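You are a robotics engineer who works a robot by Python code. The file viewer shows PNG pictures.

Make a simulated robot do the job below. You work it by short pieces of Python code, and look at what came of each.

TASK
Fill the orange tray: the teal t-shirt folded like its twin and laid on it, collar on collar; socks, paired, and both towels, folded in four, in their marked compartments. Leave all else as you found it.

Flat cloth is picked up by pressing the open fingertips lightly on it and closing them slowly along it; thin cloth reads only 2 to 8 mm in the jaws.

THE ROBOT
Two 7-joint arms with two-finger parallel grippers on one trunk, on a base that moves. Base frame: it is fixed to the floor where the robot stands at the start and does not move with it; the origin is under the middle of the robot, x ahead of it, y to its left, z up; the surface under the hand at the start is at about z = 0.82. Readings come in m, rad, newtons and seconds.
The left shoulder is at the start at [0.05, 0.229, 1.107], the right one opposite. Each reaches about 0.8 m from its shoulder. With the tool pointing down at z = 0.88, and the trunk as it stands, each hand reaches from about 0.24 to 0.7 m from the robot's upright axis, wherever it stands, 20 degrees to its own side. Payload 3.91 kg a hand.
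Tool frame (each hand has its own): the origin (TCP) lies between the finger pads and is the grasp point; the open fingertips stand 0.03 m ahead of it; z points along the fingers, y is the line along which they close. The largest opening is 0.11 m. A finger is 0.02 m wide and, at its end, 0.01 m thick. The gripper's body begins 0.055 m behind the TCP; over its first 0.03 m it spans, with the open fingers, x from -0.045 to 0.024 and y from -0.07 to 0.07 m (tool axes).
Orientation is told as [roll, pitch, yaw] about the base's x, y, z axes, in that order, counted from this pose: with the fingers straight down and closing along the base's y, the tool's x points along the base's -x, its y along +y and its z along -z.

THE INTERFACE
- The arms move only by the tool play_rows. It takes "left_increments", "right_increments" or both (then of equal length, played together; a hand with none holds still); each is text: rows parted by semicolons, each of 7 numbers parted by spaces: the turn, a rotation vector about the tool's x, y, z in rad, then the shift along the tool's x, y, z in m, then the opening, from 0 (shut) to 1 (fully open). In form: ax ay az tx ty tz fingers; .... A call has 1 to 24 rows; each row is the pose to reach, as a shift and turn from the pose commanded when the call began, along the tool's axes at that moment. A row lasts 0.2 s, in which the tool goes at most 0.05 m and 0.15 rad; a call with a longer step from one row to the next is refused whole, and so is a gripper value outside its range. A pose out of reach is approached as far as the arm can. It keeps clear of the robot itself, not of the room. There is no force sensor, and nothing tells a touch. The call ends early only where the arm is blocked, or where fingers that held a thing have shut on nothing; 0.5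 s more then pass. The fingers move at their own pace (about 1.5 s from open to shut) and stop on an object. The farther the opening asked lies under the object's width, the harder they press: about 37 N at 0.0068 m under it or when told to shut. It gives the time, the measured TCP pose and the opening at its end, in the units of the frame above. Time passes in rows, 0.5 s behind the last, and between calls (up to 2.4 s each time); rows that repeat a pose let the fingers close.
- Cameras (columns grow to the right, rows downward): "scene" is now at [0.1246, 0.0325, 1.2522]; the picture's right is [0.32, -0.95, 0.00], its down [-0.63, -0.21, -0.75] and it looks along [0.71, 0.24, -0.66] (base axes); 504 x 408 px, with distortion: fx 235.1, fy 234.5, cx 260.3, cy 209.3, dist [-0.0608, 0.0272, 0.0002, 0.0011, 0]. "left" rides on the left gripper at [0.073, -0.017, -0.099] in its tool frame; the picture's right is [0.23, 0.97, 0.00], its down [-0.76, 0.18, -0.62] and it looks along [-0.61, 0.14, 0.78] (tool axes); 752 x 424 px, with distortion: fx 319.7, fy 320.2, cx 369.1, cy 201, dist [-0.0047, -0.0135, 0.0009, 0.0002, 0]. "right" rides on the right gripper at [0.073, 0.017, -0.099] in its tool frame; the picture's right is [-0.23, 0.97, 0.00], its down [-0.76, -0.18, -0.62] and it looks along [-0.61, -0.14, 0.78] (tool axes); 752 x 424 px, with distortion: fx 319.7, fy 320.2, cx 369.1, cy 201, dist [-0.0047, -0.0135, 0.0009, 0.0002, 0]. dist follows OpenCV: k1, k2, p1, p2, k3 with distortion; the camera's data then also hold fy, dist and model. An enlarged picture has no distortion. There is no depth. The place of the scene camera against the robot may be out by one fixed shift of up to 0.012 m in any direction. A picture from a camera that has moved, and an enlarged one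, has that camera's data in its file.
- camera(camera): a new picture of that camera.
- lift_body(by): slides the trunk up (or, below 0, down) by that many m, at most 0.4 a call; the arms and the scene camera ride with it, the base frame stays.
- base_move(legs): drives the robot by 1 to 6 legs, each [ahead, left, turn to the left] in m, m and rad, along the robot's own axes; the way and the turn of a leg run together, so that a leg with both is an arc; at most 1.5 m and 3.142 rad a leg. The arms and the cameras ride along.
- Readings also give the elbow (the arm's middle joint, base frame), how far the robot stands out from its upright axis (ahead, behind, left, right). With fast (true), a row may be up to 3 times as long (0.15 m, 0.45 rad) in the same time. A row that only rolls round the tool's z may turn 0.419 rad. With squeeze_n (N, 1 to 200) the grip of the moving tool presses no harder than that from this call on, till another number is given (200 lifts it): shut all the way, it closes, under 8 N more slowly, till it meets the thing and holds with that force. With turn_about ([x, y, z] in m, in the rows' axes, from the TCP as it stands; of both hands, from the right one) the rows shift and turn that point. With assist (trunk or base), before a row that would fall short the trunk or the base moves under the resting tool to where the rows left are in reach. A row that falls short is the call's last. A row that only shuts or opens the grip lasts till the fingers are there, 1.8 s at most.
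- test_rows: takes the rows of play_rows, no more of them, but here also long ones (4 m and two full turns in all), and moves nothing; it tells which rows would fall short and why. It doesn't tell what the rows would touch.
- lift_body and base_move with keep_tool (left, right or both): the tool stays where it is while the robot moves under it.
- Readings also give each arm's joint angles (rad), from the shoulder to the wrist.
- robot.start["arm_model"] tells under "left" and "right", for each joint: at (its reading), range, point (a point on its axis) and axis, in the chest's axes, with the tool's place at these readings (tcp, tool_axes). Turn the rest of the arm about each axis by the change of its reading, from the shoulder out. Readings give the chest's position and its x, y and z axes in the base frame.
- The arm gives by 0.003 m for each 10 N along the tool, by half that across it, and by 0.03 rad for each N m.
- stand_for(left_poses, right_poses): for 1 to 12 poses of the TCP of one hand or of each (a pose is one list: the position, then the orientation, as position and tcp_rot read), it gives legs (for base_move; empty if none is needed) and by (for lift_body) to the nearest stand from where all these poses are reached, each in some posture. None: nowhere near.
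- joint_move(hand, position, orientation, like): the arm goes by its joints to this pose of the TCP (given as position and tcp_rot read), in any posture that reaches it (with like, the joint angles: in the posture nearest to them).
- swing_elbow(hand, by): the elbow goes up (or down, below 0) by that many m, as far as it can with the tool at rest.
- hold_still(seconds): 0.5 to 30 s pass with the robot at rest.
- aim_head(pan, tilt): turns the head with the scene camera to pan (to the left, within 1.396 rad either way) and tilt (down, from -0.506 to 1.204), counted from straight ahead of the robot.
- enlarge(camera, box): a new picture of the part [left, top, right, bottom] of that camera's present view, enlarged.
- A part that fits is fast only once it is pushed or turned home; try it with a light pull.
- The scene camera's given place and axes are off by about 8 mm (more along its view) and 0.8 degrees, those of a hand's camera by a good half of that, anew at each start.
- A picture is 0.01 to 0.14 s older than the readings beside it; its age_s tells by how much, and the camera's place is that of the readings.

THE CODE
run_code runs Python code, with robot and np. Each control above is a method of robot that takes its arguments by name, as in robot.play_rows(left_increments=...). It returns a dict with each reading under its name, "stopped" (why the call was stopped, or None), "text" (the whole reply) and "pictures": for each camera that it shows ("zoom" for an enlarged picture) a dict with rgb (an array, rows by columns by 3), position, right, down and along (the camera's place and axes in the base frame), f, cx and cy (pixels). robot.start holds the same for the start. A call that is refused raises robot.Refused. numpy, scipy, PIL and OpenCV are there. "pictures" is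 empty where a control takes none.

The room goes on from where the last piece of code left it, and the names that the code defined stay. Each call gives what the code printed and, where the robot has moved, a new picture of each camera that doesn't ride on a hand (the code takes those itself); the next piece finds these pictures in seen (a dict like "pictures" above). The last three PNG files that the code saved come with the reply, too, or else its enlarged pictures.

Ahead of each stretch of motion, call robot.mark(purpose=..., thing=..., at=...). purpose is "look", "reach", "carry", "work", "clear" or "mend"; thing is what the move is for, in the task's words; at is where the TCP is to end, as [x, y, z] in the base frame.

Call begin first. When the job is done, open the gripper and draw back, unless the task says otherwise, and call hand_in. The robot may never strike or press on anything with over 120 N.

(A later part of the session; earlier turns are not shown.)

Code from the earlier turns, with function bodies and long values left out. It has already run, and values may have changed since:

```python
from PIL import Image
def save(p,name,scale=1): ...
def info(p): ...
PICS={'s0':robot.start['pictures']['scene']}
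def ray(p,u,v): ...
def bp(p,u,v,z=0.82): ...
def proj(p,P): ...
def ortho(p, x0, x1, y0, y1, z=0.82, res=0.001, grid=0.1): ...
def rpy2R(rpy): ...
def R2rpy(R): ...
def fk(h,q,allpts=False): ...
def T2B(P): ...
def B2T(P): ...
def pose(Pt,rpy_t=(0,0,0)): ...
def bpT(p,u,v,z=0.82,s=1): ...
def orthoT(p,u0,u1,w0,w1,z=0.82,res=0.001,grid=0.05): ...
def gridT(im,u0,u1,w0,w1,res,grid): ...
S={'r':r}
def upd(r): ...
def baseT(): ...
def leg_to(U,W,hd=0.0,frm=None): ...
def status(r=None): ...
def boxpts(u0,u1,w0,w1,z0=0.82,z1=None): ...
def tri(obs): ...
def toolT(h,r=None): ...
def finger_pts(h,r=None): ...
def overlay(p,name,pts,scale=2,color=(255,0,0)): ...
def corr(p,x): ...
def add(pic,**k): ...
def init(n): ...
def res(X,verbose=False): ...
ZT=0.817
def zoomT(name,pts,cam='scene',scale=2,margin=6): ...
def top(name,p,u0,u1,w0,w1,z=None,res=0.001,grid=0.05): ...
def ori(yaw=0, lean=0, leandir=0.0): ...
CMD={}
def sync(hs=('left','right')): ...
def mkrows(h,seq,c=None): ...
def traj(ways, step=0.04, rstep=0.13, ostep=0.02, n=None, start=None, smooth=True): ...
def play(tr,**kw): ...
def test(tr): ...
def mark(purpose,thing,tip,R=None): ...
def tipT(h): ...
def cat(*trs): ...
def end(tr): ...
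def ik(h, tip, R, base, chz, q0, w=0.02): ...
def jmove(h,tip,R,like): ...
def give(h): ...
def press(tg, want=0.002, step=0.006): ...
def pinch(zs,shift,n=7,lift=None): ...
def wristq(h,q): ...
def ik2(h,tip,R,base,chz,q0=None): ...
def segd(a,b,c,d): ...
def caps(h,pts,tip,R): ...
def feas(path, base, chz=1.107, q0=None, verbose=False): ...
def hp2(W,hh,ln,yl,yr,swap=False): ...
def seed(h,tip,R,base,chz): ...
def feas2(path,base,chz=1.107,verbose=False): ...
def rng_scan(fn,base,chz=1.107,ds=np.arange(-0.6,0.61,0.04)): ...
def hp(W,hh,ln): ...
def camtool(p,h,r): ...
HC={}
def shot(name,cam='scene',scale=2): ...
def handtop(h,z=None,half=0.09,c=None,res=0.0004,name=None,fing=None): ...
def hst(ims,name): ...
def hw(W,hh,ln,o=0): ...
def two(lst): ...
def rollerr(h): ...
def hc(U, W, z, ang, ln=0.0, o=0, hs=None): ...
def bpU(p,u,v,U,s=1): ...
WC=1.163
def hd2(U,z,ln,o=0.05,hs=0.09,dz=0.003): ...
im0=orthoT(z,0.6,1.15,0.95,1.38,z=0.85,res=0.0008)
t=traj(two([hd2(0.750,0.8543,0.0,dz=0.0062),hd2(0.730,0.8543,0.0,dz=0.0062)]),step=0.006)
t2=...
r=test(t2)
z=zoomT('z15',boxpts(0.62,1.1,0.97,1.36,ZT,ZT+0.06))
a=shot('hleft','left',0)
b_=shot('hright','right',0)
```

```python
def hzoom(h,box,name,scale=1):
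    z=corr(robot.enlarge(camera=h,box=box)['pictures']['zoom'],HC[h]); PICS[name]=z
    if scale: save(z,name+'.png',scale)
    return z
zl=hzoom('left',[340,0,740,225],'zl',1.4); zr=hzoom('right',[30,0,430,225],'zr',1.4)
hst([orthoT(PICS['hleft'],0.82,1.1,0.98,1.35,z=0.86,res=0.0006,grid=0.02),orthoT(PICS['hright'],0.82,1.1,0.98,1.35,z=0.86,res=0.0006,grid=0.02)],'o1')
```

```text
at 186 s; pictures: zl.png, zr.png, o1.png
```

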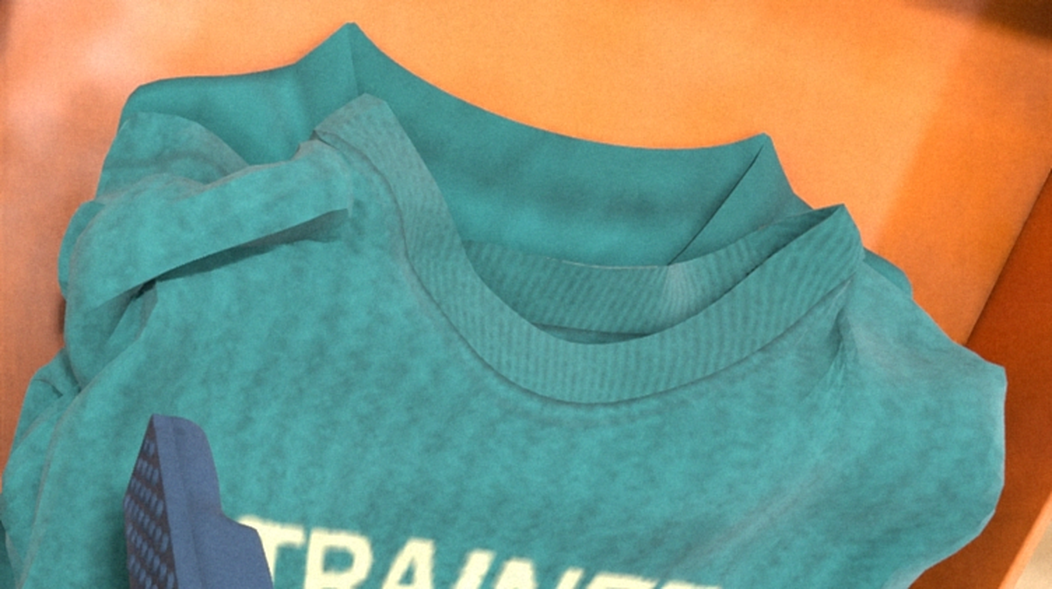

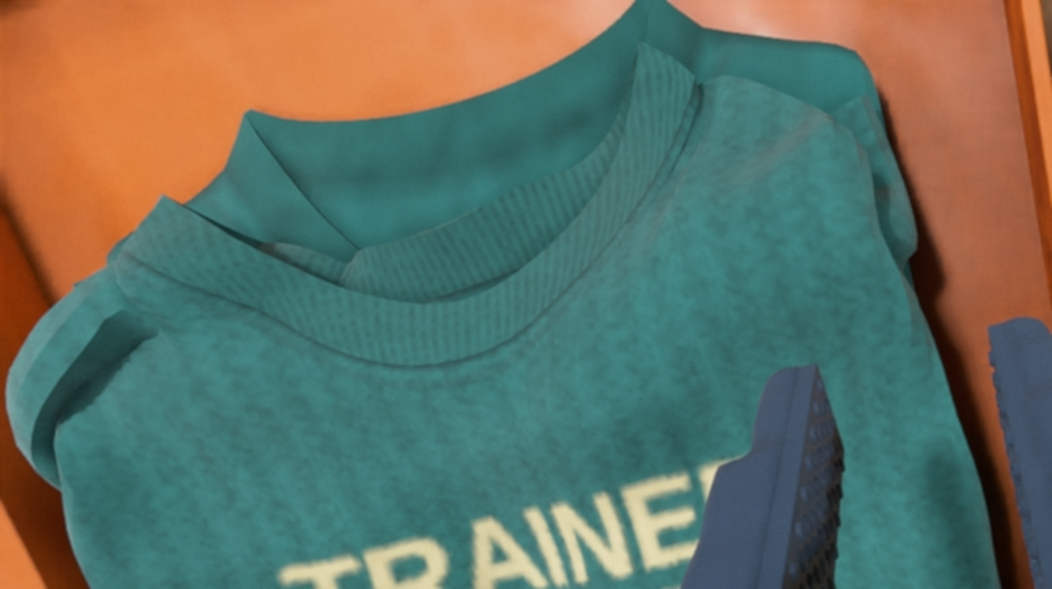

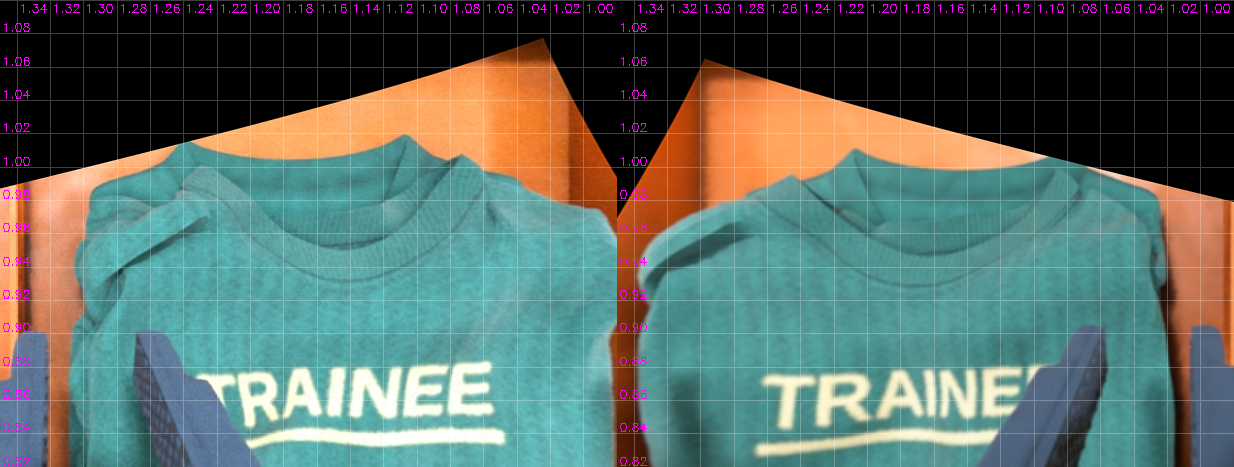

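```python
for nm,a_,b2 in [('twin tipL',(351,23),(249,111)),('twin tipR',(765,134),(650,-8)),('my tipL',(364,94),(164,196)),('my tipR',(843,205),(641,42)),('front in',(595,345),(430,303)),('front out',(592,403),(425,366)),('back',(672,265),(520,190)),('seamL',(315,135),(113,260)),('seamR',(863,248),(697,83)),('cornerR',(1004,369),(835,118)),('ridgeL',(345,212),(150,328))]:
    print(nm,*tri([(zl,*a_,1.4),(zr,*b2,1.4)]))
```

```text
twin tipL [1.0245 1.2306 0.8321] [0.0028 0.0028]
twin tipR [1.0248 1.0867 0.8356] [0.0042 0.0042]
my tipL [0.9942 1.2349 0.8714] [0.0026 0.0026]
my tipR [1.0003 1.0829 0.869 ] [0.0035 0.0035]
front in [0.9456 1.1552 0.8861] [0.0019 0.0019]
front out [0.9295 1.1568 0.8952] [0.0023 0.0023]
back [0.9728 1.1284 0.8694] [0.0034 0.0034]
seamL [0.9785 1.2484 0.8821] [0.0026 0.0026]
seamR [0.989  1.0708 0.869 ] [0.0052 0.0052]
cornerR [0.9646 1.0333 0.8907] [0.0026 0.0026]
ridgeL [0.9591 1.2381 0.8902] [0.0046 0.0046]
at 186 s; pictures: none, as the robot has not moved
```

```python
t=traj(two([hd2(0.935,0.915,0.45,0.022,0.102,0.005),hd2(0.948,0.888,0.48,0.022,0.102,0.005),hd2(0.972,0.862,0.53,0.022,0.102,0.006),hd2(0.998,0.859,0.6,0.022,0.102,0.006)]),step=[0.03,0.015,0.008,0.007])
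t2=traj(two([hd2(1.0,0.895,0.6,0.022,0.102,0.005),hd2(0.90,0.955,0.4,0.03,hs=0.14)]),step=[0.015,0.04],start=end(t))
mark('work','folded teal t-shirt (smooth the shoulders)',t['left'][-1][0],t['left'][-1][1])
r=test(cat(t,t2))
if 'every row' in r['text']:
    play(t); mark('clear','folded teal t-shirt',t2['left'][-1][0],t2['left'][-1][1]); play(t2)
    zl=hzoom('left',[340,0,740,225],'zl',1.4); zr=hzoom('right',[30,0,430,225],'zr',1.4)
    z=zoomT('z15',boxpts(0.62,1.1,0.97,1.36,ZT,ZT+0.06))
```

```text
test 20 : every row is in reach
rows 13 err {'left': [-0.0008, 0.0022, -0.0004], 'right': [-0.0005, -0.0012, -0.0007]} open {'left': 0.0216, 'right': 0.022}
rows 7 err {'left': [0.0003, 0.0024, -0.0003], 'right': [-0.0004, -0.0011, -0.0008]} open {'left': 0.0302, 'right': 0.0295}
at 191 s; pictures: scene, zl.png, zr.png, z15.png
```

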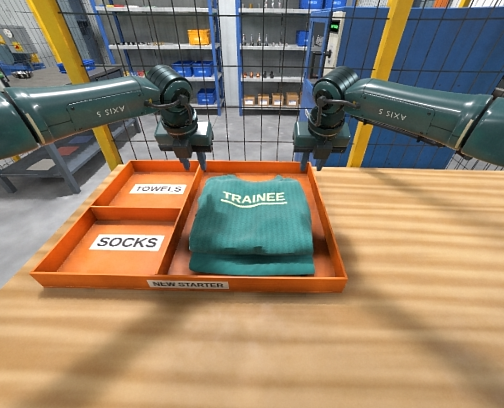

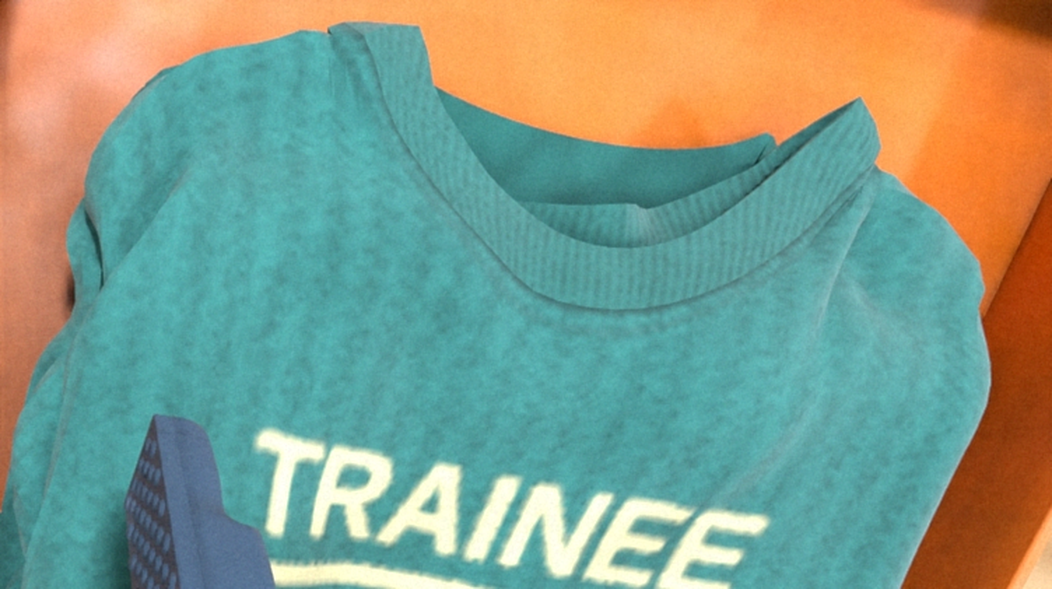

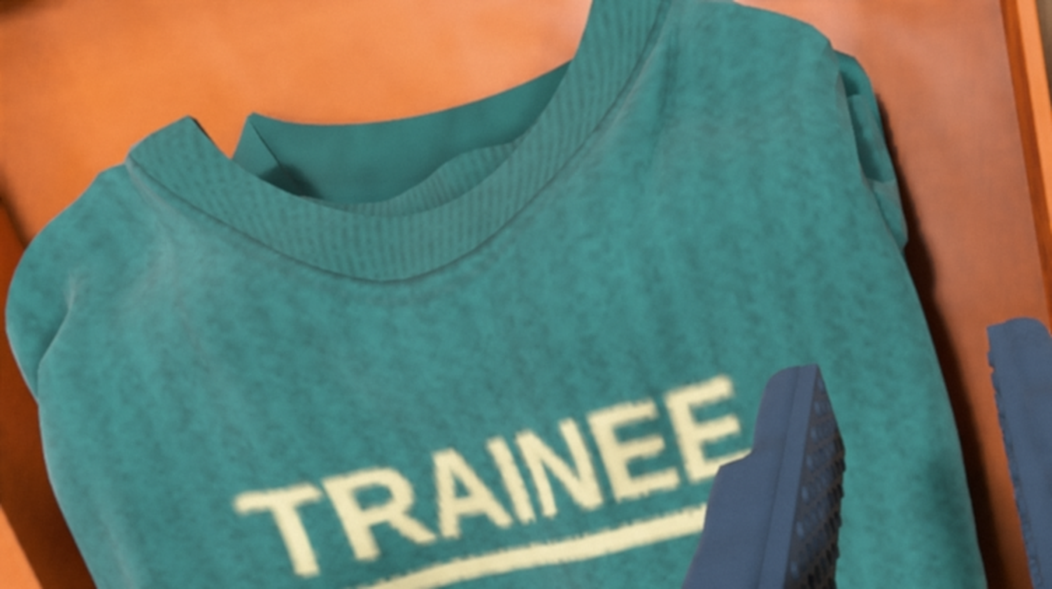

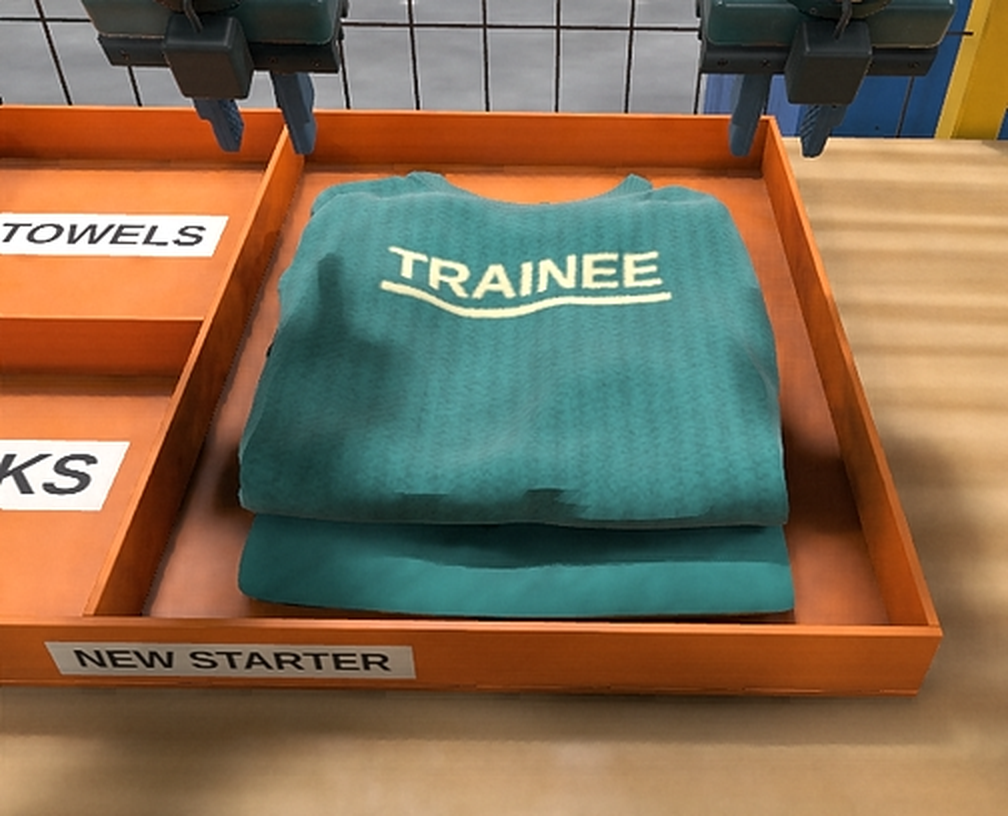

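```python
z=PICS['z15']
for nm,o in [('tipL',[(zl,418,26,1.4),(zr,191,117,1.4),(z,432,172,2)]),('tipR',[(zl,860,97,1.4),(z,631,175,2)]),('front in',[(zl,612,248,1.4),(zr,395,217,1.4)]),('front out',[(zl,620,310,1.4),(zr,385,281,1.4)]),('twin tipL',[(zr,252,113,1.4),(zl,351,23,1.4)]),('T',[(zl,258,432,1.4),(zr,238,497,1.4),(z,389,248,2)]),('E',[(zl,768,516,1.4),(zr,728,378,1.4),(z,658,253,2)])]:
    print(nm,*tri(o))
for uv in [(245,510),(520,526),(787,524)]: print('fold',bpT(z,*uv,0.853,2).round(3))
for uv in [(240,592),(520,617),(793,608)]: print('twin end',bpT(z,*uv,0.83,2).round(3))
top('o1',z,0.6,1.15,0.92,1.42,z=0.862,res=0.0007)
```

```text
tipL [1.0161 1.2283 0.861 ] [0.0063 0.0028 0.0062]
tipR [1.0335 1.0869 0.8539] [0.0067 0.0067]
front in [0.9713 1.1596 0.8816] [0.0027 0.0027]
front out [0.954  1.1601 0.8939] [0.0029 0.0029]
twin tipL [1.0258 1.2316 0.8302] [0.003 0.003]
T [0.9028 1.2456 0.8766] [0.0045 0.0005 0.0044]
E [0.9081 1.0792 0.875 ] [0.007  0.0017 0.0061]
fold [0.711 1.298 0.853]
fold [0.703 1.163 0.853]
fold [0.705 1.032 0.853]
twin end [0.679 1.298 0.83 ]
twin end [0.667 1.162 0.83 ]
twin end [0.673 1.031 0.83 ]
at 191 s; pictures: o1.png
```

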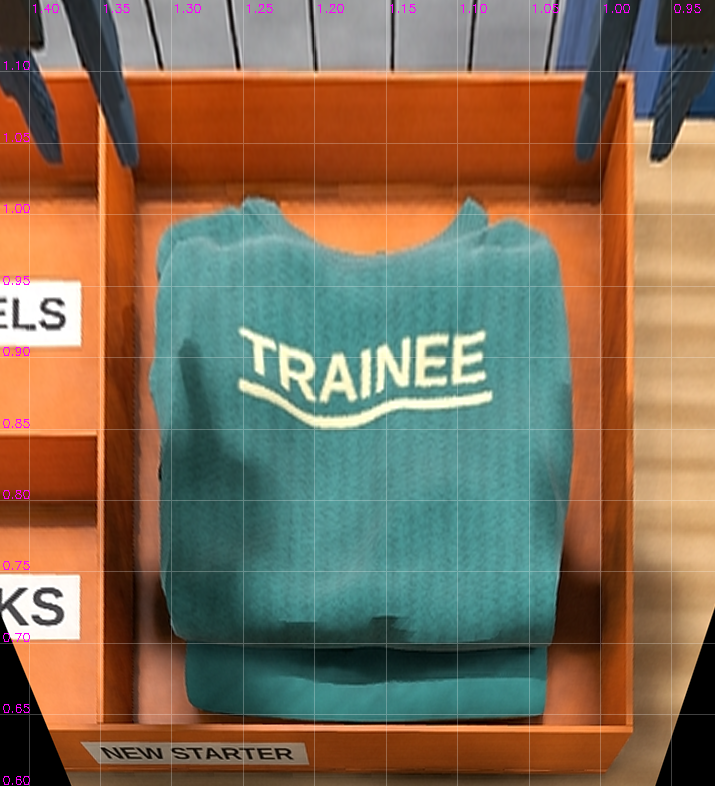

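```python
from scipy.ndimage import uniform_filter, gaussian_filter
def sweep(pa,pb,u0,u1,w0,w1,zs,res=0.001,win=21,off=(0,0)):
    def g(p,z,o):
        im=orthoT(p,u0+o[0],u1+o[0]-1e-6,w0+o[1],w1+o[1]-1e-6,z=z,res=res,grid=0).astype(np.float32).mean(2)
        return gaussian_filter(im,1.0)-gaussian_filter(im,6)
    sc=[]
    for z in zs:
        A=g(pa,z,(0,0)); B=g(pb,z,off); H=min(A.shape[0],B.shape[0]); W=min(A.shape[1],B.shape[1]); A=A[:H,:W];B=B[:H,:W]
        sc.append(uniform_filter(A*B,win)/np.sqrt(np.maximum(uniform_filter(A*A,win)*uniform_filter(B*B,win),1e-3)))
    sc=np.array(sc); return zs[sc.argmax(0)],sc.max(0)
za=hzoom('left',[300,0,752,255],'za',0); zb=hzoom('right',[0,0,452,255],'zb',0)
zs=np.arange(0.83,0.91,0.001)
best=None
for du in [-0.008,-0.006,-0.004,-0.002,0,0.002]:
    Hm,C=sweep(za,zb,0.86,1.03,1.04,1.29,zs,off=(du,0)); print(du,C.mean())
    if best is None or C.mean()>best[0]: best=(C.mean(),du,Hm,C)
_,du,Hm,C=best
np.set_printoptions(linewidth=200)
print(du); print(np.where(C>0.5,((Hm-0.8)*1000).round(),0)[5::12,5::15].astype(int))
```

```text
-0.008 0.5150997
-0.006 0.5855126
-0.004 0.64919513
-0.002 0.6329139
0 0.58450806
0.002 0.53567666
-0.004
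[[107 110   0   0   0  84  43  38  36  39  48   0   0   0   0   0 106]
 [104   0   0  62   0   0  45  52  72   0   0   0   0   0   0   0  80]
 [  0  67  65  65  66  42  46  55  71  33  37   0  42   0   0   0  71]
 [ 95 102 110  69  72  70  70  70  55  57   0  48  43   0   0  80  74]
 [  0   0   0   0  71  75  70  70   0  62  66   0   0   0   0   0 105]
 [ 91  60  38  50  81  80  79  78  77  73  76  74  74   0   0  49   0]
 [ 89  60  80  72  61  81  80  79  79  30   0   0  30  69  86  86  41]
 [ 86  85  81  81  81  79  79  79  79  80  82  85  88  69  86  86  51]
 [ 39  86  39  81  81 103 102   0  78  79  82  85  43  68  84  85  99]
 [ 89  88  83  72  70  65  64  71  45  94  87  79  80  81  82  85  99]
 [ 89  89  83  79  88  84  69  69  71  93  77  78  79  79  81   0   0]
 [105  38   0  79  62  45  69  69  70  72  76  77  77  78   0  38  91]
 [ 90  38   0  80  97  96  90  88 110 105 107 101  95  96   0   0   0]
 [ 89  91  93  94  93  86  84  95 110 105  99  93  89   0   0   0   0]]
at 191 s; pictures: 392_zoom.png, 393_zoom.png
```

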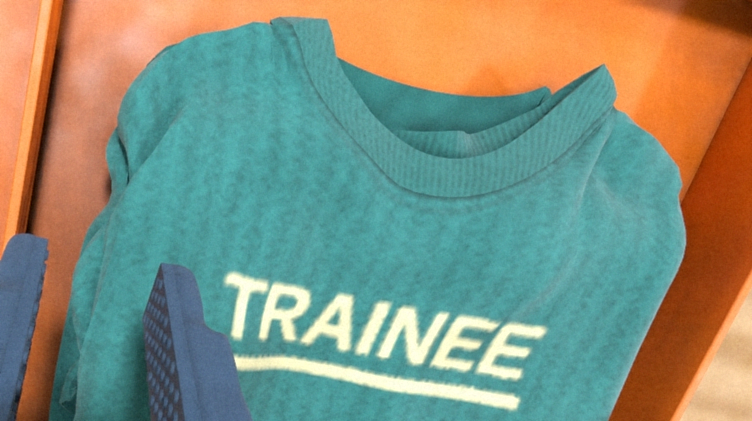

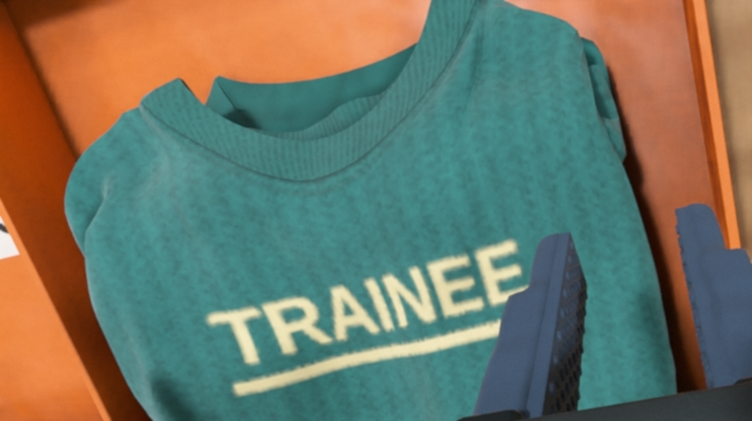

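```python
hst([orthoT(PICS['z6'],0.38,0.86,-0.36,0.26,z=ZT+0.004,res=0.001),orthoT(PICS['s8'],0.38,0.86,-0.36,0.26,z=ZT+0.004,res=0.001)],'o1')
Image.fromarray(orthoT(PICS['z5'],0.8,1.2,-0.35,0.3,z=ZT+0.02,res=0.0007)).save('o2.png')
```

```text
at 191 s; pictures: o1.png, o2.png
```

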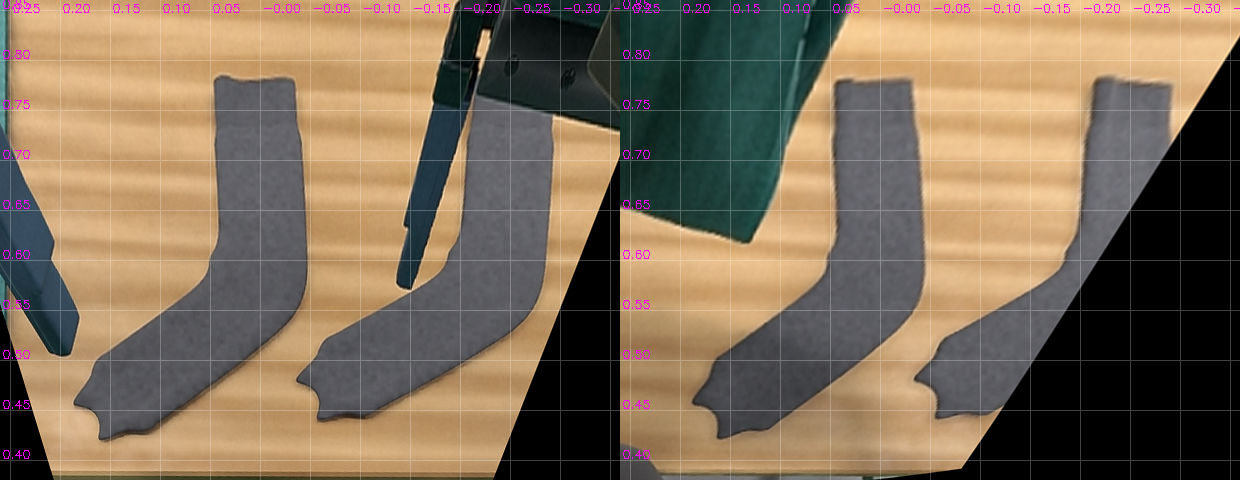

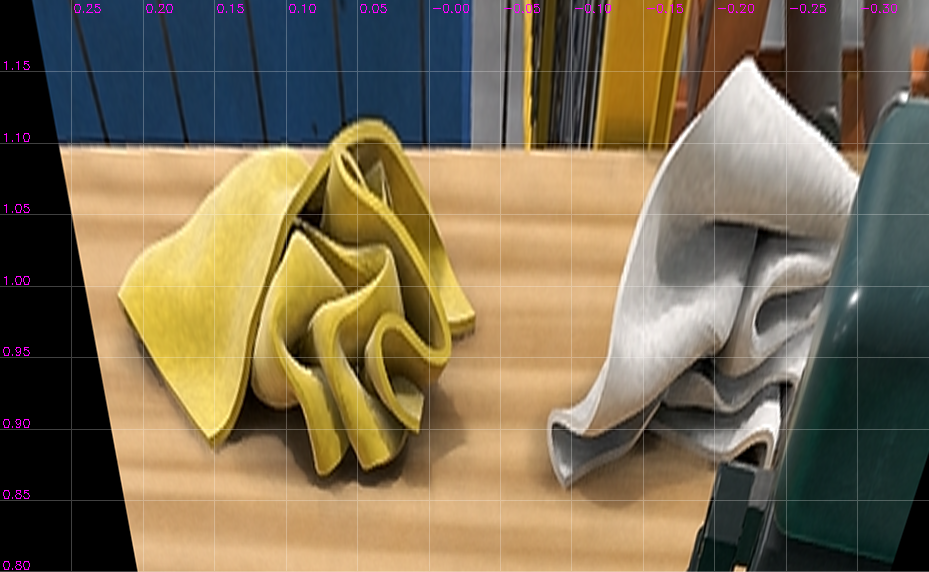

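```python
b=baseT(); OP=0.036
yT=0.547+np.pi; yC=-1.67
t=traj({'left':[([0.72,b[1]+0.2,0.99],ori(3.4,0.1,0),OP),([b[0]+0.34,b[1]+0.2,0.97],ori(yT),OP)],'right':[([0.80,b[1]-0.24,0.99],ori(-2.5,0.15,0),OP),([b[0]+0.53,b[1]-0.30,0.97],ori(yC),OP)]},step=0.045,rstep=0.14)
mark('clear','folded teal t-shirt',t['left'][-1][0])
r=test(t)
if 'every row' in r['text']:
    play(t)
    mark('reach','socks',[0.48,-0.085,0.83])
    r=upd(robot.base_move(legs=[leg_to(0.20,0.02)])); sync(); status()
    upd(robot.aim_head(pan=-0.05,tilt=0.74))
    z=zoomT('z20',boxpts(0.42,0.8,-0.3,0.2)); top('o1',z,0.38,0.86,-0.36,0.26,z=ZT+0.004)
    z=zoomT('z21',boxpts(0.88,1.08,-0.03,0.22,ZT,ZT+0.06))
```

```text
test 11 : every row is in reach
rows 11 err {'left': [-0.0003, 0.0012, -0.0005], 'right': [-0.0005, -0.0004, -0.0005]} open {'left': 0.0353, 'right': 0.0356}
t=203.6 stopped=None base=[ 0.189  0.033 -0.021] chestz=1.1127
 left: T=[0.5331 0.2219 0.9997] rpyT=[-0.003  0.007 -2.624] open=0.0353 elbowT=[0.428 0.502 1.176] q=[1.916, 0.97, -1.67, 2.236, -1.309, 1.602, 1.798]
 right: T=[ 0.7103 -0.2849  0.9997] rpyT=[ 0.    -0.004 -1.695] open=0.0356 elbowT=[ 0.444 -0.419  1.157] q=[1.778, 0.845, -1.648, 1.4, -1.452, 1.676, -0.911]
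at 205 s; pictures: scene, z20.png, o1.png, z21.png
```

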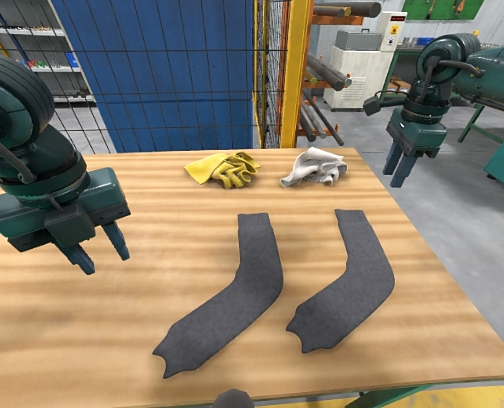

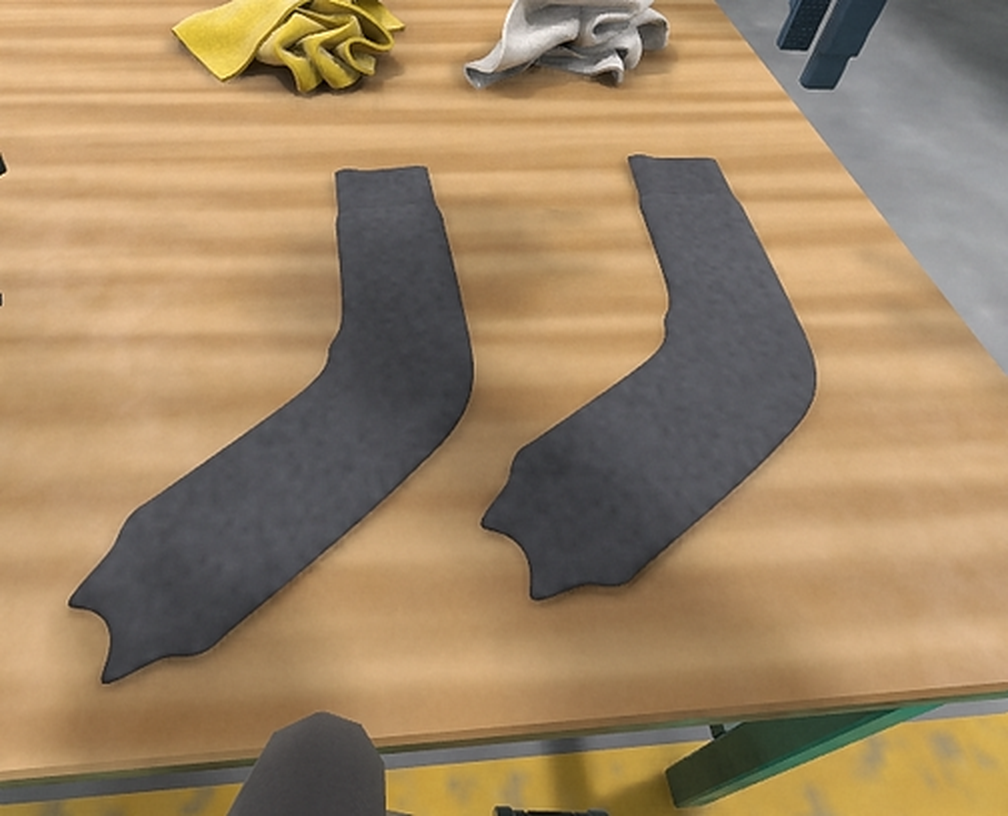

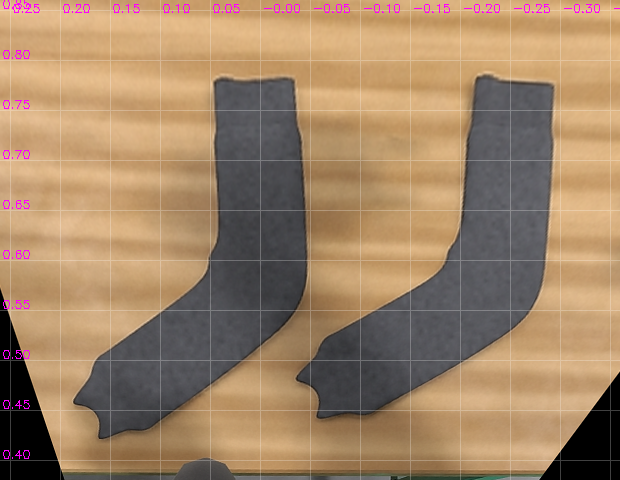

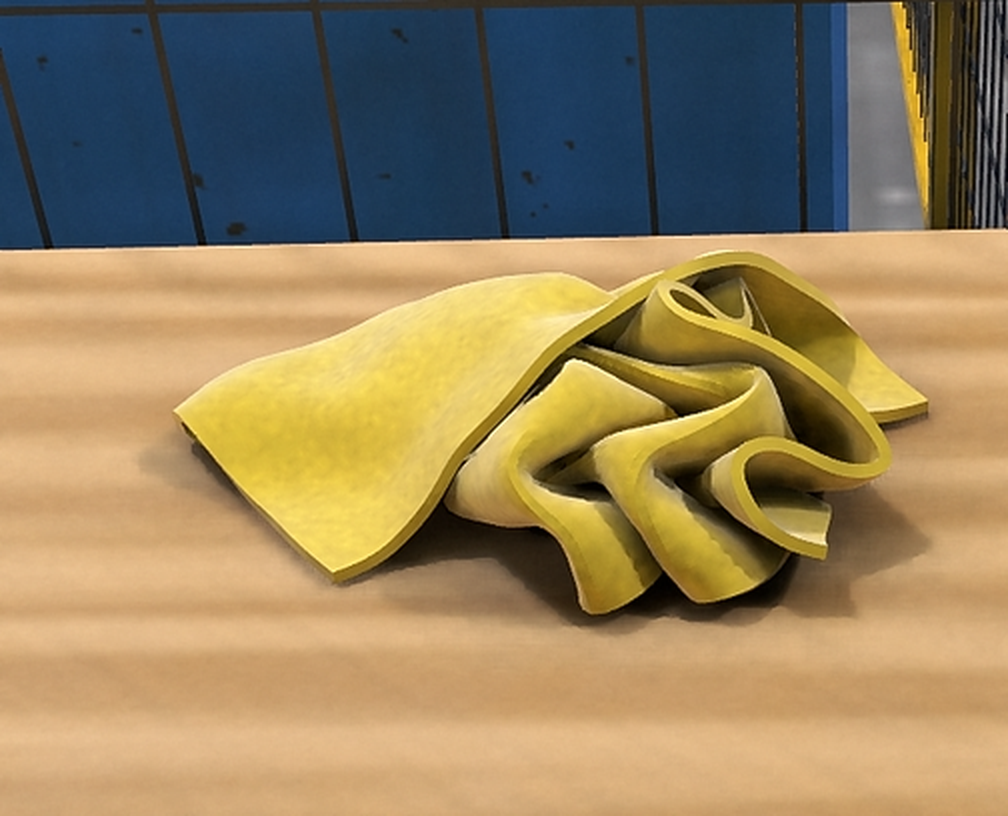

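```python
z=zoomT('z22',boxpts(0.88,1.08,-0.31,-0.07,ZT,ZT+0.07))
z=PICS['z20']
A=np.array([bpT(z,*uv,ZT+0.004,2)[:2] for uv in [(336,171),(427,167),(69,603),(106,683),(329,350)]])
B=np.array([bpT(z,*uv,ZT+0.004,2)[:2] for uv in [(628,156),(715,159),(481,523),(535,600),(665,320)]])
def rigid(P,Q):
    a,b=P.mean(0),Q.mean(0); H=(P-a).T@(Q-b); th=np.arctan2(H[0,1]-H[1,0],H[0,0]+H[1,1]); Rm=np.array([[np.cos(th),-np.sin(th)],[np.sin(th),np.cos(th)]]); return th,Rm,b-Rm@a
thS,RmS,tS=rigid(B,A); print(thS,(B@RmS.T+tS-A).round(4))
dC=np.array([0.998,-0.06]); dT=np.array([-0.50,0.866])
gC=B[:2].mean(0)-dC*0.036; gT=B[2:4].mean(0)-dT*0.046; print(gC,gT)
yT=np.arctan2(0.5,0.866)+np.pi; yC=-np.pi/2-0.06; OP=0.04
t=traj({'left':[([*(gT+[0,0.05]),0.90],ori(yT),OP),([*gT,0.85],ori(yT),OP),([*gT,0.833],ori(yT),OP)],'right':[([*gC,0.89],ori(yC),OP),([*gC,0.848],ori(yC),OP),([*gC,0.831],ori(yC),OP)]},step=[0.045,0.03,0.012])
mark('reach','right sock (toe and cuff)',[*gT,0.824])
r=test(t)
if 'every row' in r['text']:
    play(t)
    zs=press({'left':([*gT,0.823],ori(yT),OP),'right':([*gC,0.820],ori(yC),OP)}); print(zs)
    hst([handtop('left',0.826),handtop('right',0.823)],'ht')
```

```text
0.12335213066169079 [[-0.0009 -0.0011]
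 [-0.0003  0.0011]
 [-0.      0.0002]
 [-0.0009  0.0002]
 [ 0.0021 -0.0005]]
[ 0.74342548 -0.25310849] [ 0.48507195 -0.08702458]
test 12 : every row is in reach
rows 12 err {'left': [-0.0002, -0.0003, -0.0004], 'right': [-0.0005, 0.0003, -0.0007]} open {'left': 0.0382, 'right': 0.0385}
rows 2 err {'left': [-0.0, 0.0, 0.0008], 'right': [-0.0003, 0.0003, 0.0007]} open {'left': 0.0382, 'right': 0.0389}
rows 1 err {'left': [0.0, -0.0001, 0.0034], 'right': [-0.0002, 0.0003, 0.0033]} open {'left': 0.0382, 'right': 0.0389}
{'left': np.float64(0.8214000149999988), 'right': np.float64(0.8183003749984987)}
at 209 s; pictures: scene, z22.png, ht.png
```

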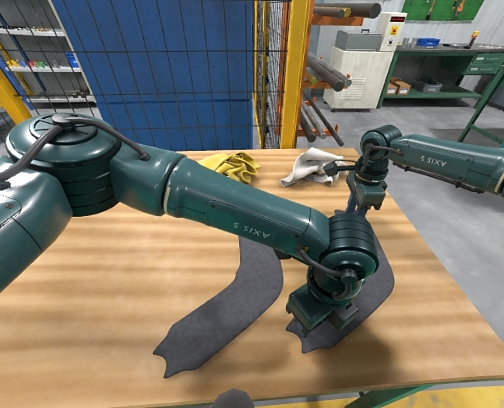

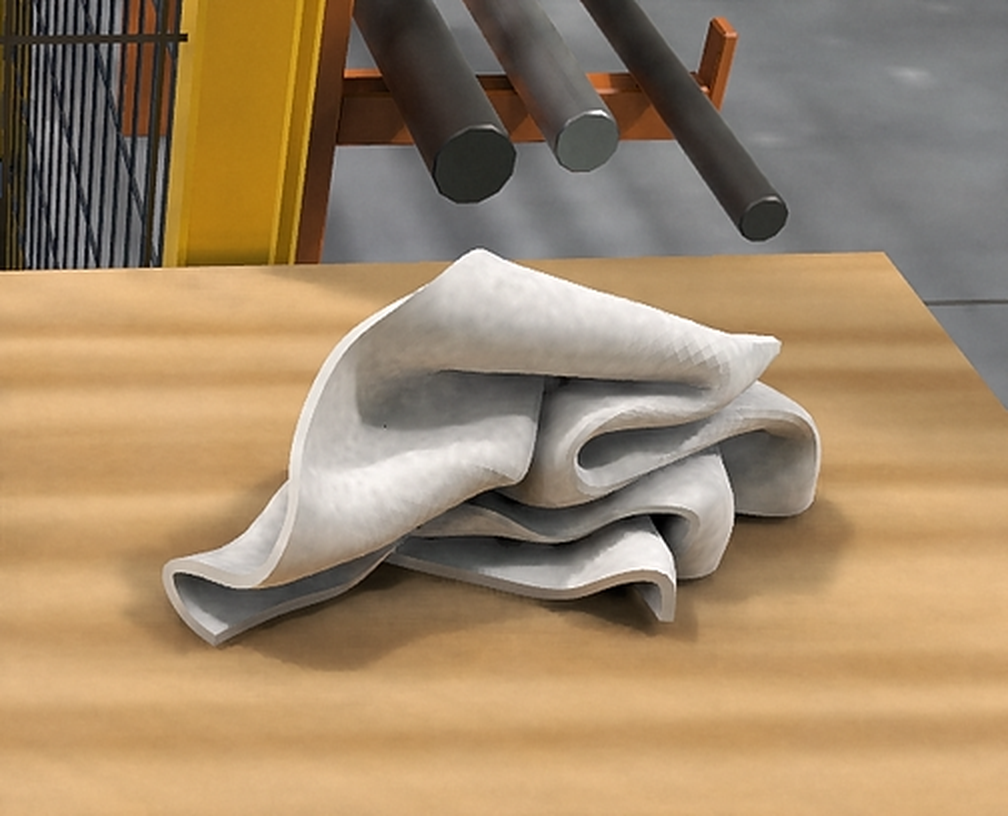

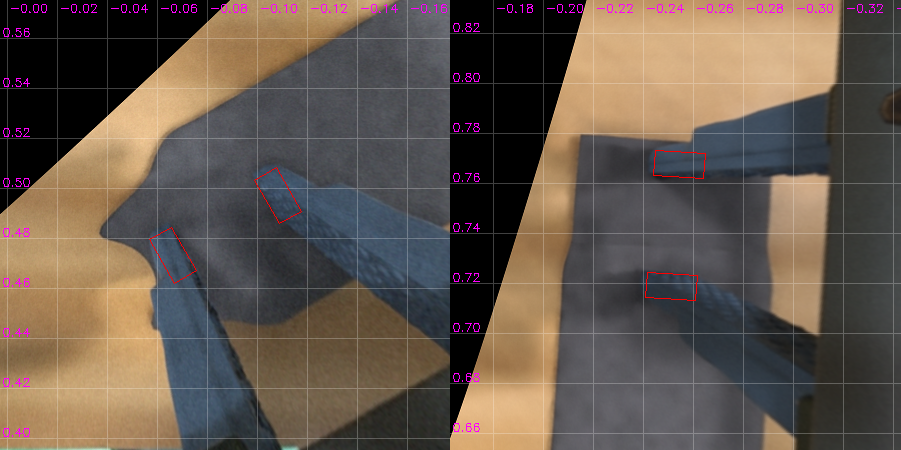

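```python
mark('carry','right sock',[*(RmS@gT+tS),0.83])
pinch(zs,{'left':-dT*0.016,'right':-dC*0.016},n=6,lift={'left':[0,0,0.025],'right':[0,0,0.025]})
pT=gT-dT*0.016; pC=gC-dC*0.016; qT=RmS@pT+tS; qC=RmS@pC+tS
ch=(qT-qC)/np.linalg.norm(qT-qC); nh=np.array([-ch[1],ch[0]]); print(qT,qC,nh)
if min(S['r']['left_opening'],S['r']['right_opening'])>0.001:
    def sk(f,off,hh): return (np.array([*(pT+(qT-pT)*f+nh*off),0.823+hh]),ori(yT+thS*f),0),(np.array([*(pC+(qC-pC)*f+nh*off),0.820+hh]),ori(yC+thS*f),0)
    t=traj(two([sk(0.05,0.01,0.09),sk(0.4,0.03,0.145),sk(1.0,0.075,0.14)]),step=0.025)
    r=test(t)
    if 'every row' in r['text']: play(t)
status(); p=shot('s8'); b_=shot('hr1','right',1); a=shot('hl1','left',1)
```

```text
rows 12 err {'left': [-0.0005, 0.0005, 0.0003], 'right': [-0.0007, 0.0004, -0.0]} open {'left': 0.0032, 'right': 0.0032}
[0.47664989 0.12366983] [0.72786644 0.00238998] [-0.43475748 -0.90054758]
test 11 : every row is in reach
rows 11 err {'left': [0.0003, -0.0001, -0.0004], 'right': [-0.0004, 0.0003, -0.0001]} open {'left': 0.0032, 'right': 0.0032}
t=214.8 stopped=None base=[ 0.189  0.033 -0.021] chestz=1.1119
 left: T=[0.4443 0.0561 0.9926] rpyT=[ 2.000e-03  0.000e+00 -2.491e+00] open=0.0032 elbowT=[0.527 0.345 1.203] q=[1.881, 0.354, -1.557, 2.258, -1.269, 1.48, 2.566]
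 right: T=[ 0.6948 -0.0649  0.9899] rpyT=[ 0.     0.002 -1.505] open=0.0032 elbowT=[ 0.518 -0.307  1.159] q=[1.735, 0.41, -1.599, 1.436, -1.426, 1.628, -0.628]
at 216 s; pictures: scene, s8.png, hr1.png, hl1.png
```

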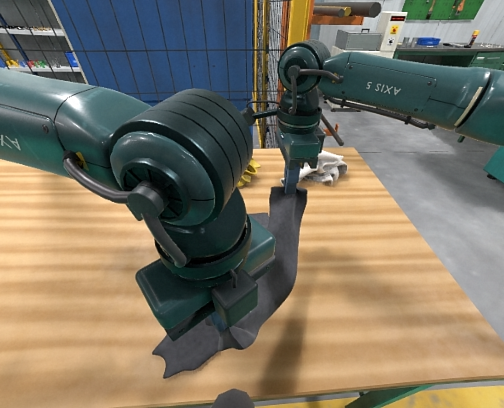

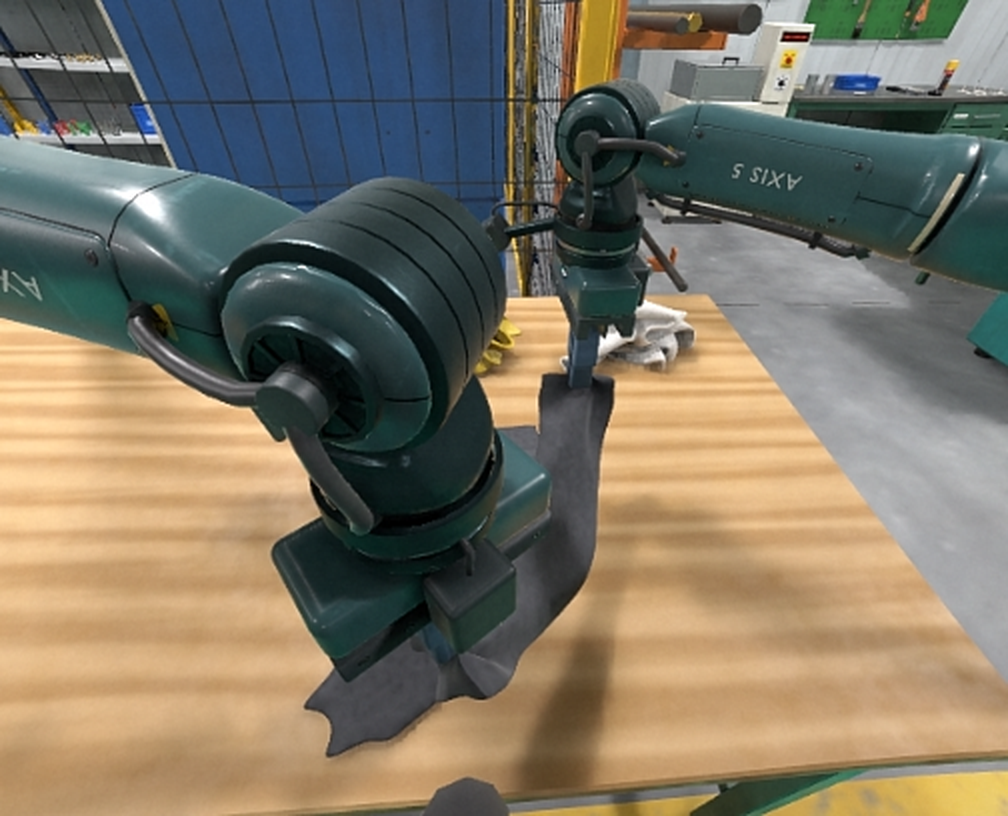

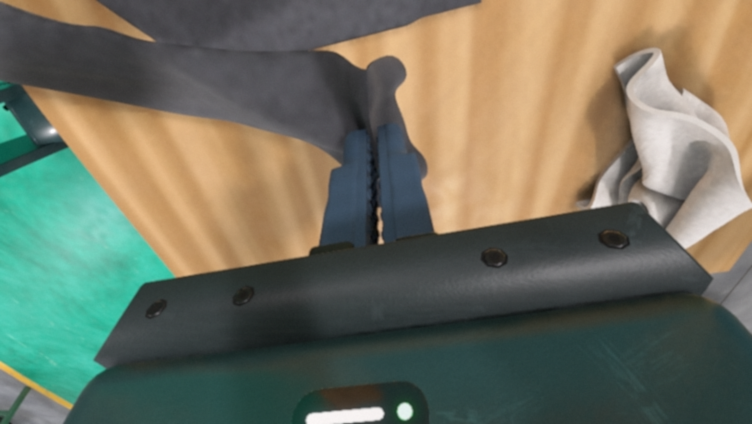

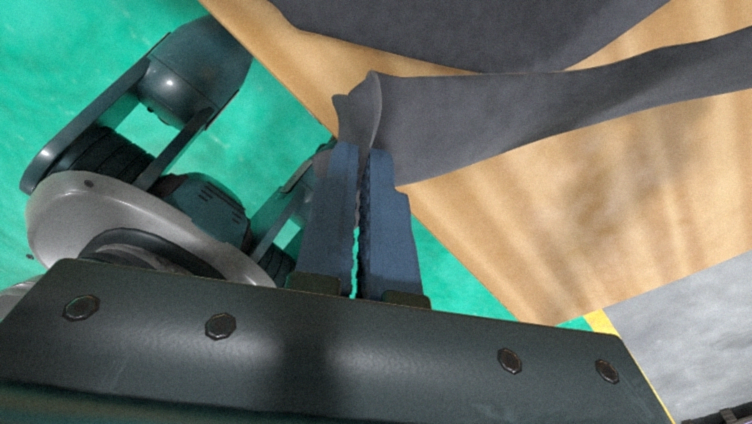

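```python
t=traj(two([sk(1.0,0.068,0.105),sk(1.0,0.04,0.065),sk(1.0,0.012,0.028),sk(1.0,0.0,0.008)]),step=0.018)
r=test(t)
if 'every row' in r['text']: play(t)
status()
hst([handtop('left',0.826,0.13,[0.52,0.07],0.0005),handtop('right',0.823,0.13,[0.67,0.0],0.0005)],'ht')
z=zoomT('z20',boxpts(0.42,0.8,-0.1,0.2))
```

```text
test 9 : every row is in reach
rows 9 err {'left': [0.0002, -0.0, -0.0006], 'right': [0.0001, 0.0005, 0.0002]} open {'left': 0.0032, 'right': 0.0032}
t=218.1 stopped=None base=[ 0.189  0.033 -0.021] chestz=1.1127
 left: T=[0.4769 0.1236 0.8604] rpyT=[-2.000e-03 -2.000e-03 -2.493e+00] open=0.0032 elbowT=[0.513 0.412 1.128] q=[1.651, 0.586, -1.895, 2.32, -1.712, 1.321, 2.41]
 right: T=[0.7279 0.0028 0.8582] rpyT=[ 0.     0.002 -1.505] open=0.0032 elbowT=[ 0.54  -0.228  1.094] q=[1.518, 0.147, -1.71, 1.121, -1.552, 1.414, -0.682]
at 219 s; pictures: scene, ht.png, z20.png
```

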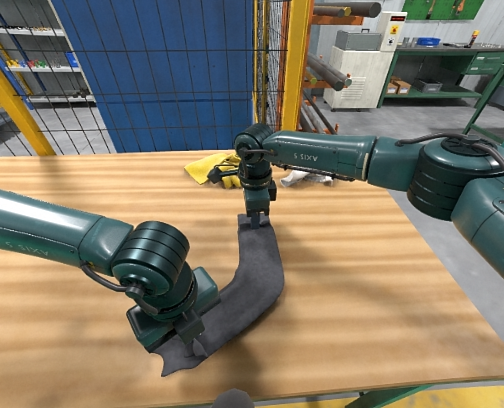

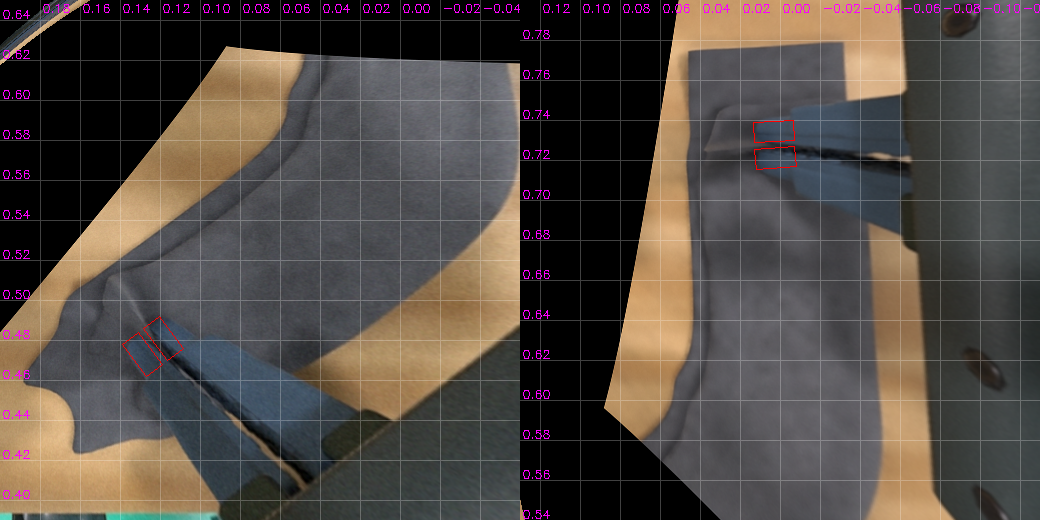

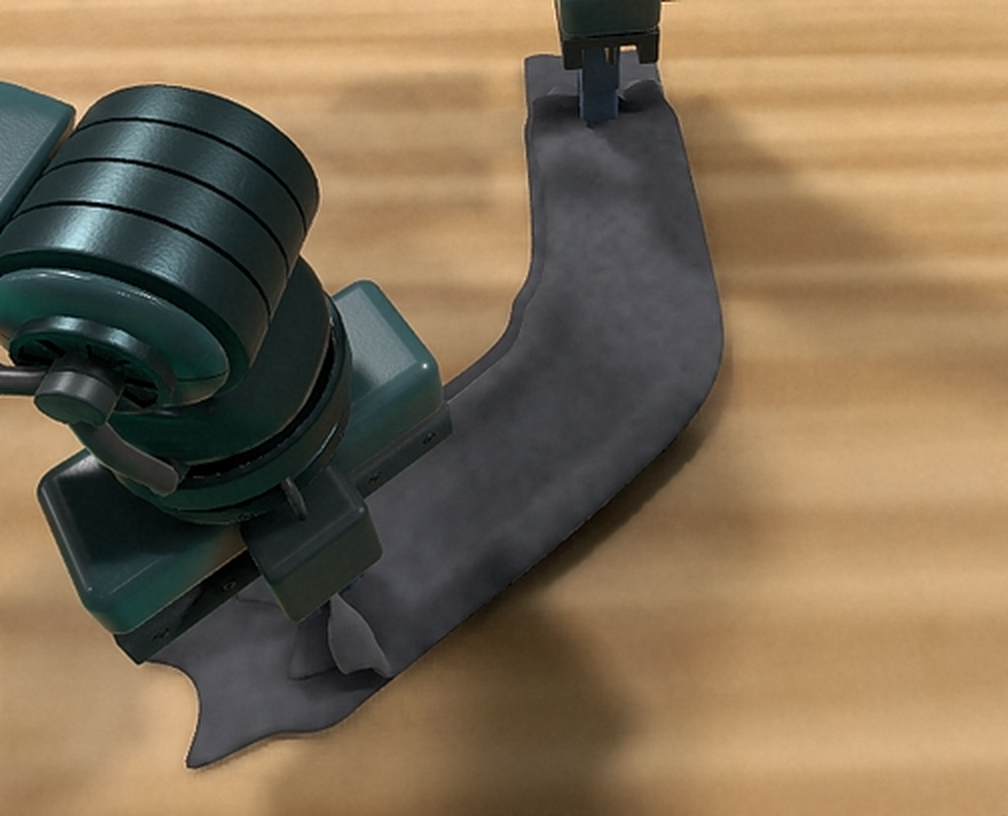

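```python
dT2=RmS@dT; dC2=RmS@dC; qT2=qT-nh*0.006; qC2=qC-nh*0.006
RT_,RC_=ori(yT+thS),ori(yC+thS)
t=traj({'left':[([*qT2,0.8275],RT_,0),([*(qT2+dT2*0.018),0.8275],RT_,0.042),([*(qT2+dT2*0.018),0.865],RT_,0.045)],
        'right':[([*qC2,0.8245],RC_,0),([*(qC2+dC2*0.018),0.8245],RC_,0.042),([*(qC2+dC2*0.018),0.862],RC_,0.045)]},step=[0.008,0.01,0.02],ostep=0.009)
gH=np.array([0.572,0.0]); dH=np.array([0.893,-0.45]); yH=np.arctan2(-dH[0],dH[1])%(2*np.pi); print(yH)
b=baseT(); chz=S['r']['chest position'][2]
print(ik2('left',[*gH,0.825],ori(yH),b,chz,S['r']['left_joint angles'])[:2])
print(ik2('left',[*gH,1.12],ori(yH),b,chz,S['r']['left_joint angles'])[:2])
t2=traj({'left':[([0.54,0.06,0.89],ori(yH-0.15),0.058),([*gH,0.86],ori(yH),0.058),([*gH,0.838],ori(yH),0.058)],
         'right':[([0.74,-0.12,0.92],RC_,0.045),([0.71,-0.22,0.96],RC_,0.045),([0.70,-0.25,0.97],RC_,0.045)]},step=[0.04,0.04,0.03],start=end(t))
r=test(cat(t,t2))
if 'every row' in r['text']:
    mark('clear','right sock',t['left'][-1][0]); play(t); mark('reach','pair of socks (heels)',[*gH,0.825]); play(t2); status()
    z=zoomT('z20',boxpts(0.42,0.8,-0.1,0.2),scale=0); hst([orthoT(z,0.38,0.83,-0.12,0.26,z=ZT+0.006,res=0.001),handtop('left',0.828,0.135,None,0.0006)],'o1')
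```

```text
4.245610791271147
(array([ 1.3492273 ,  0.208995  , -1.54764024,  1.73525959, -1.78818557,  1.58324535,  2.64735867]), np.float64(1.0974056149340006e-05))
(array([ 2.10618036,  0.16292625, -1.49178932,  1.48124981, -1.04993707,  1.76694662,  2.51713709]), np.float64(4.706837972918504e-05))
test 16 : every row is in reach
rows 8 err {'left': [-0.0005, 0.0005, 0.0001], 'right': [-0.0002, -0.0001, -0.0001]} open {'left': 0.0446, 'right': 0.045}
rows 8 err {'left': [0.0, -0.0003, -0.0004], 'right': [-0.0008, 0.0002, -0.0003]} open {'left': 0.058, 'right': 0.045}
t=223.9 stopped=None base=[ 0.189  0.033 -0.021] chestz=1.1137
 left: T=[ 5.721e-01 -4.000e-04  8.676e-01] rpyT=[-4.000e-03  2.000e-03 -2.043e+00] open=0.058 elbowT=[0.551 0.29  1.132] q=[1.646, 0.173, -1.827, 1.731, -1.534, 1.321, 2.663]
 right: T=[ 0.6994 -0.2499  0.9997] rpyT=[-0.004  0.004 -1.507] open=0.045 elbowT=[ 0.449 -0.413  1.157] q=[1.766, 0.819, -1.623, 1.48, -1.442, 1.674, -0.991]
at 224 s; pictures: scene, o1.png
```

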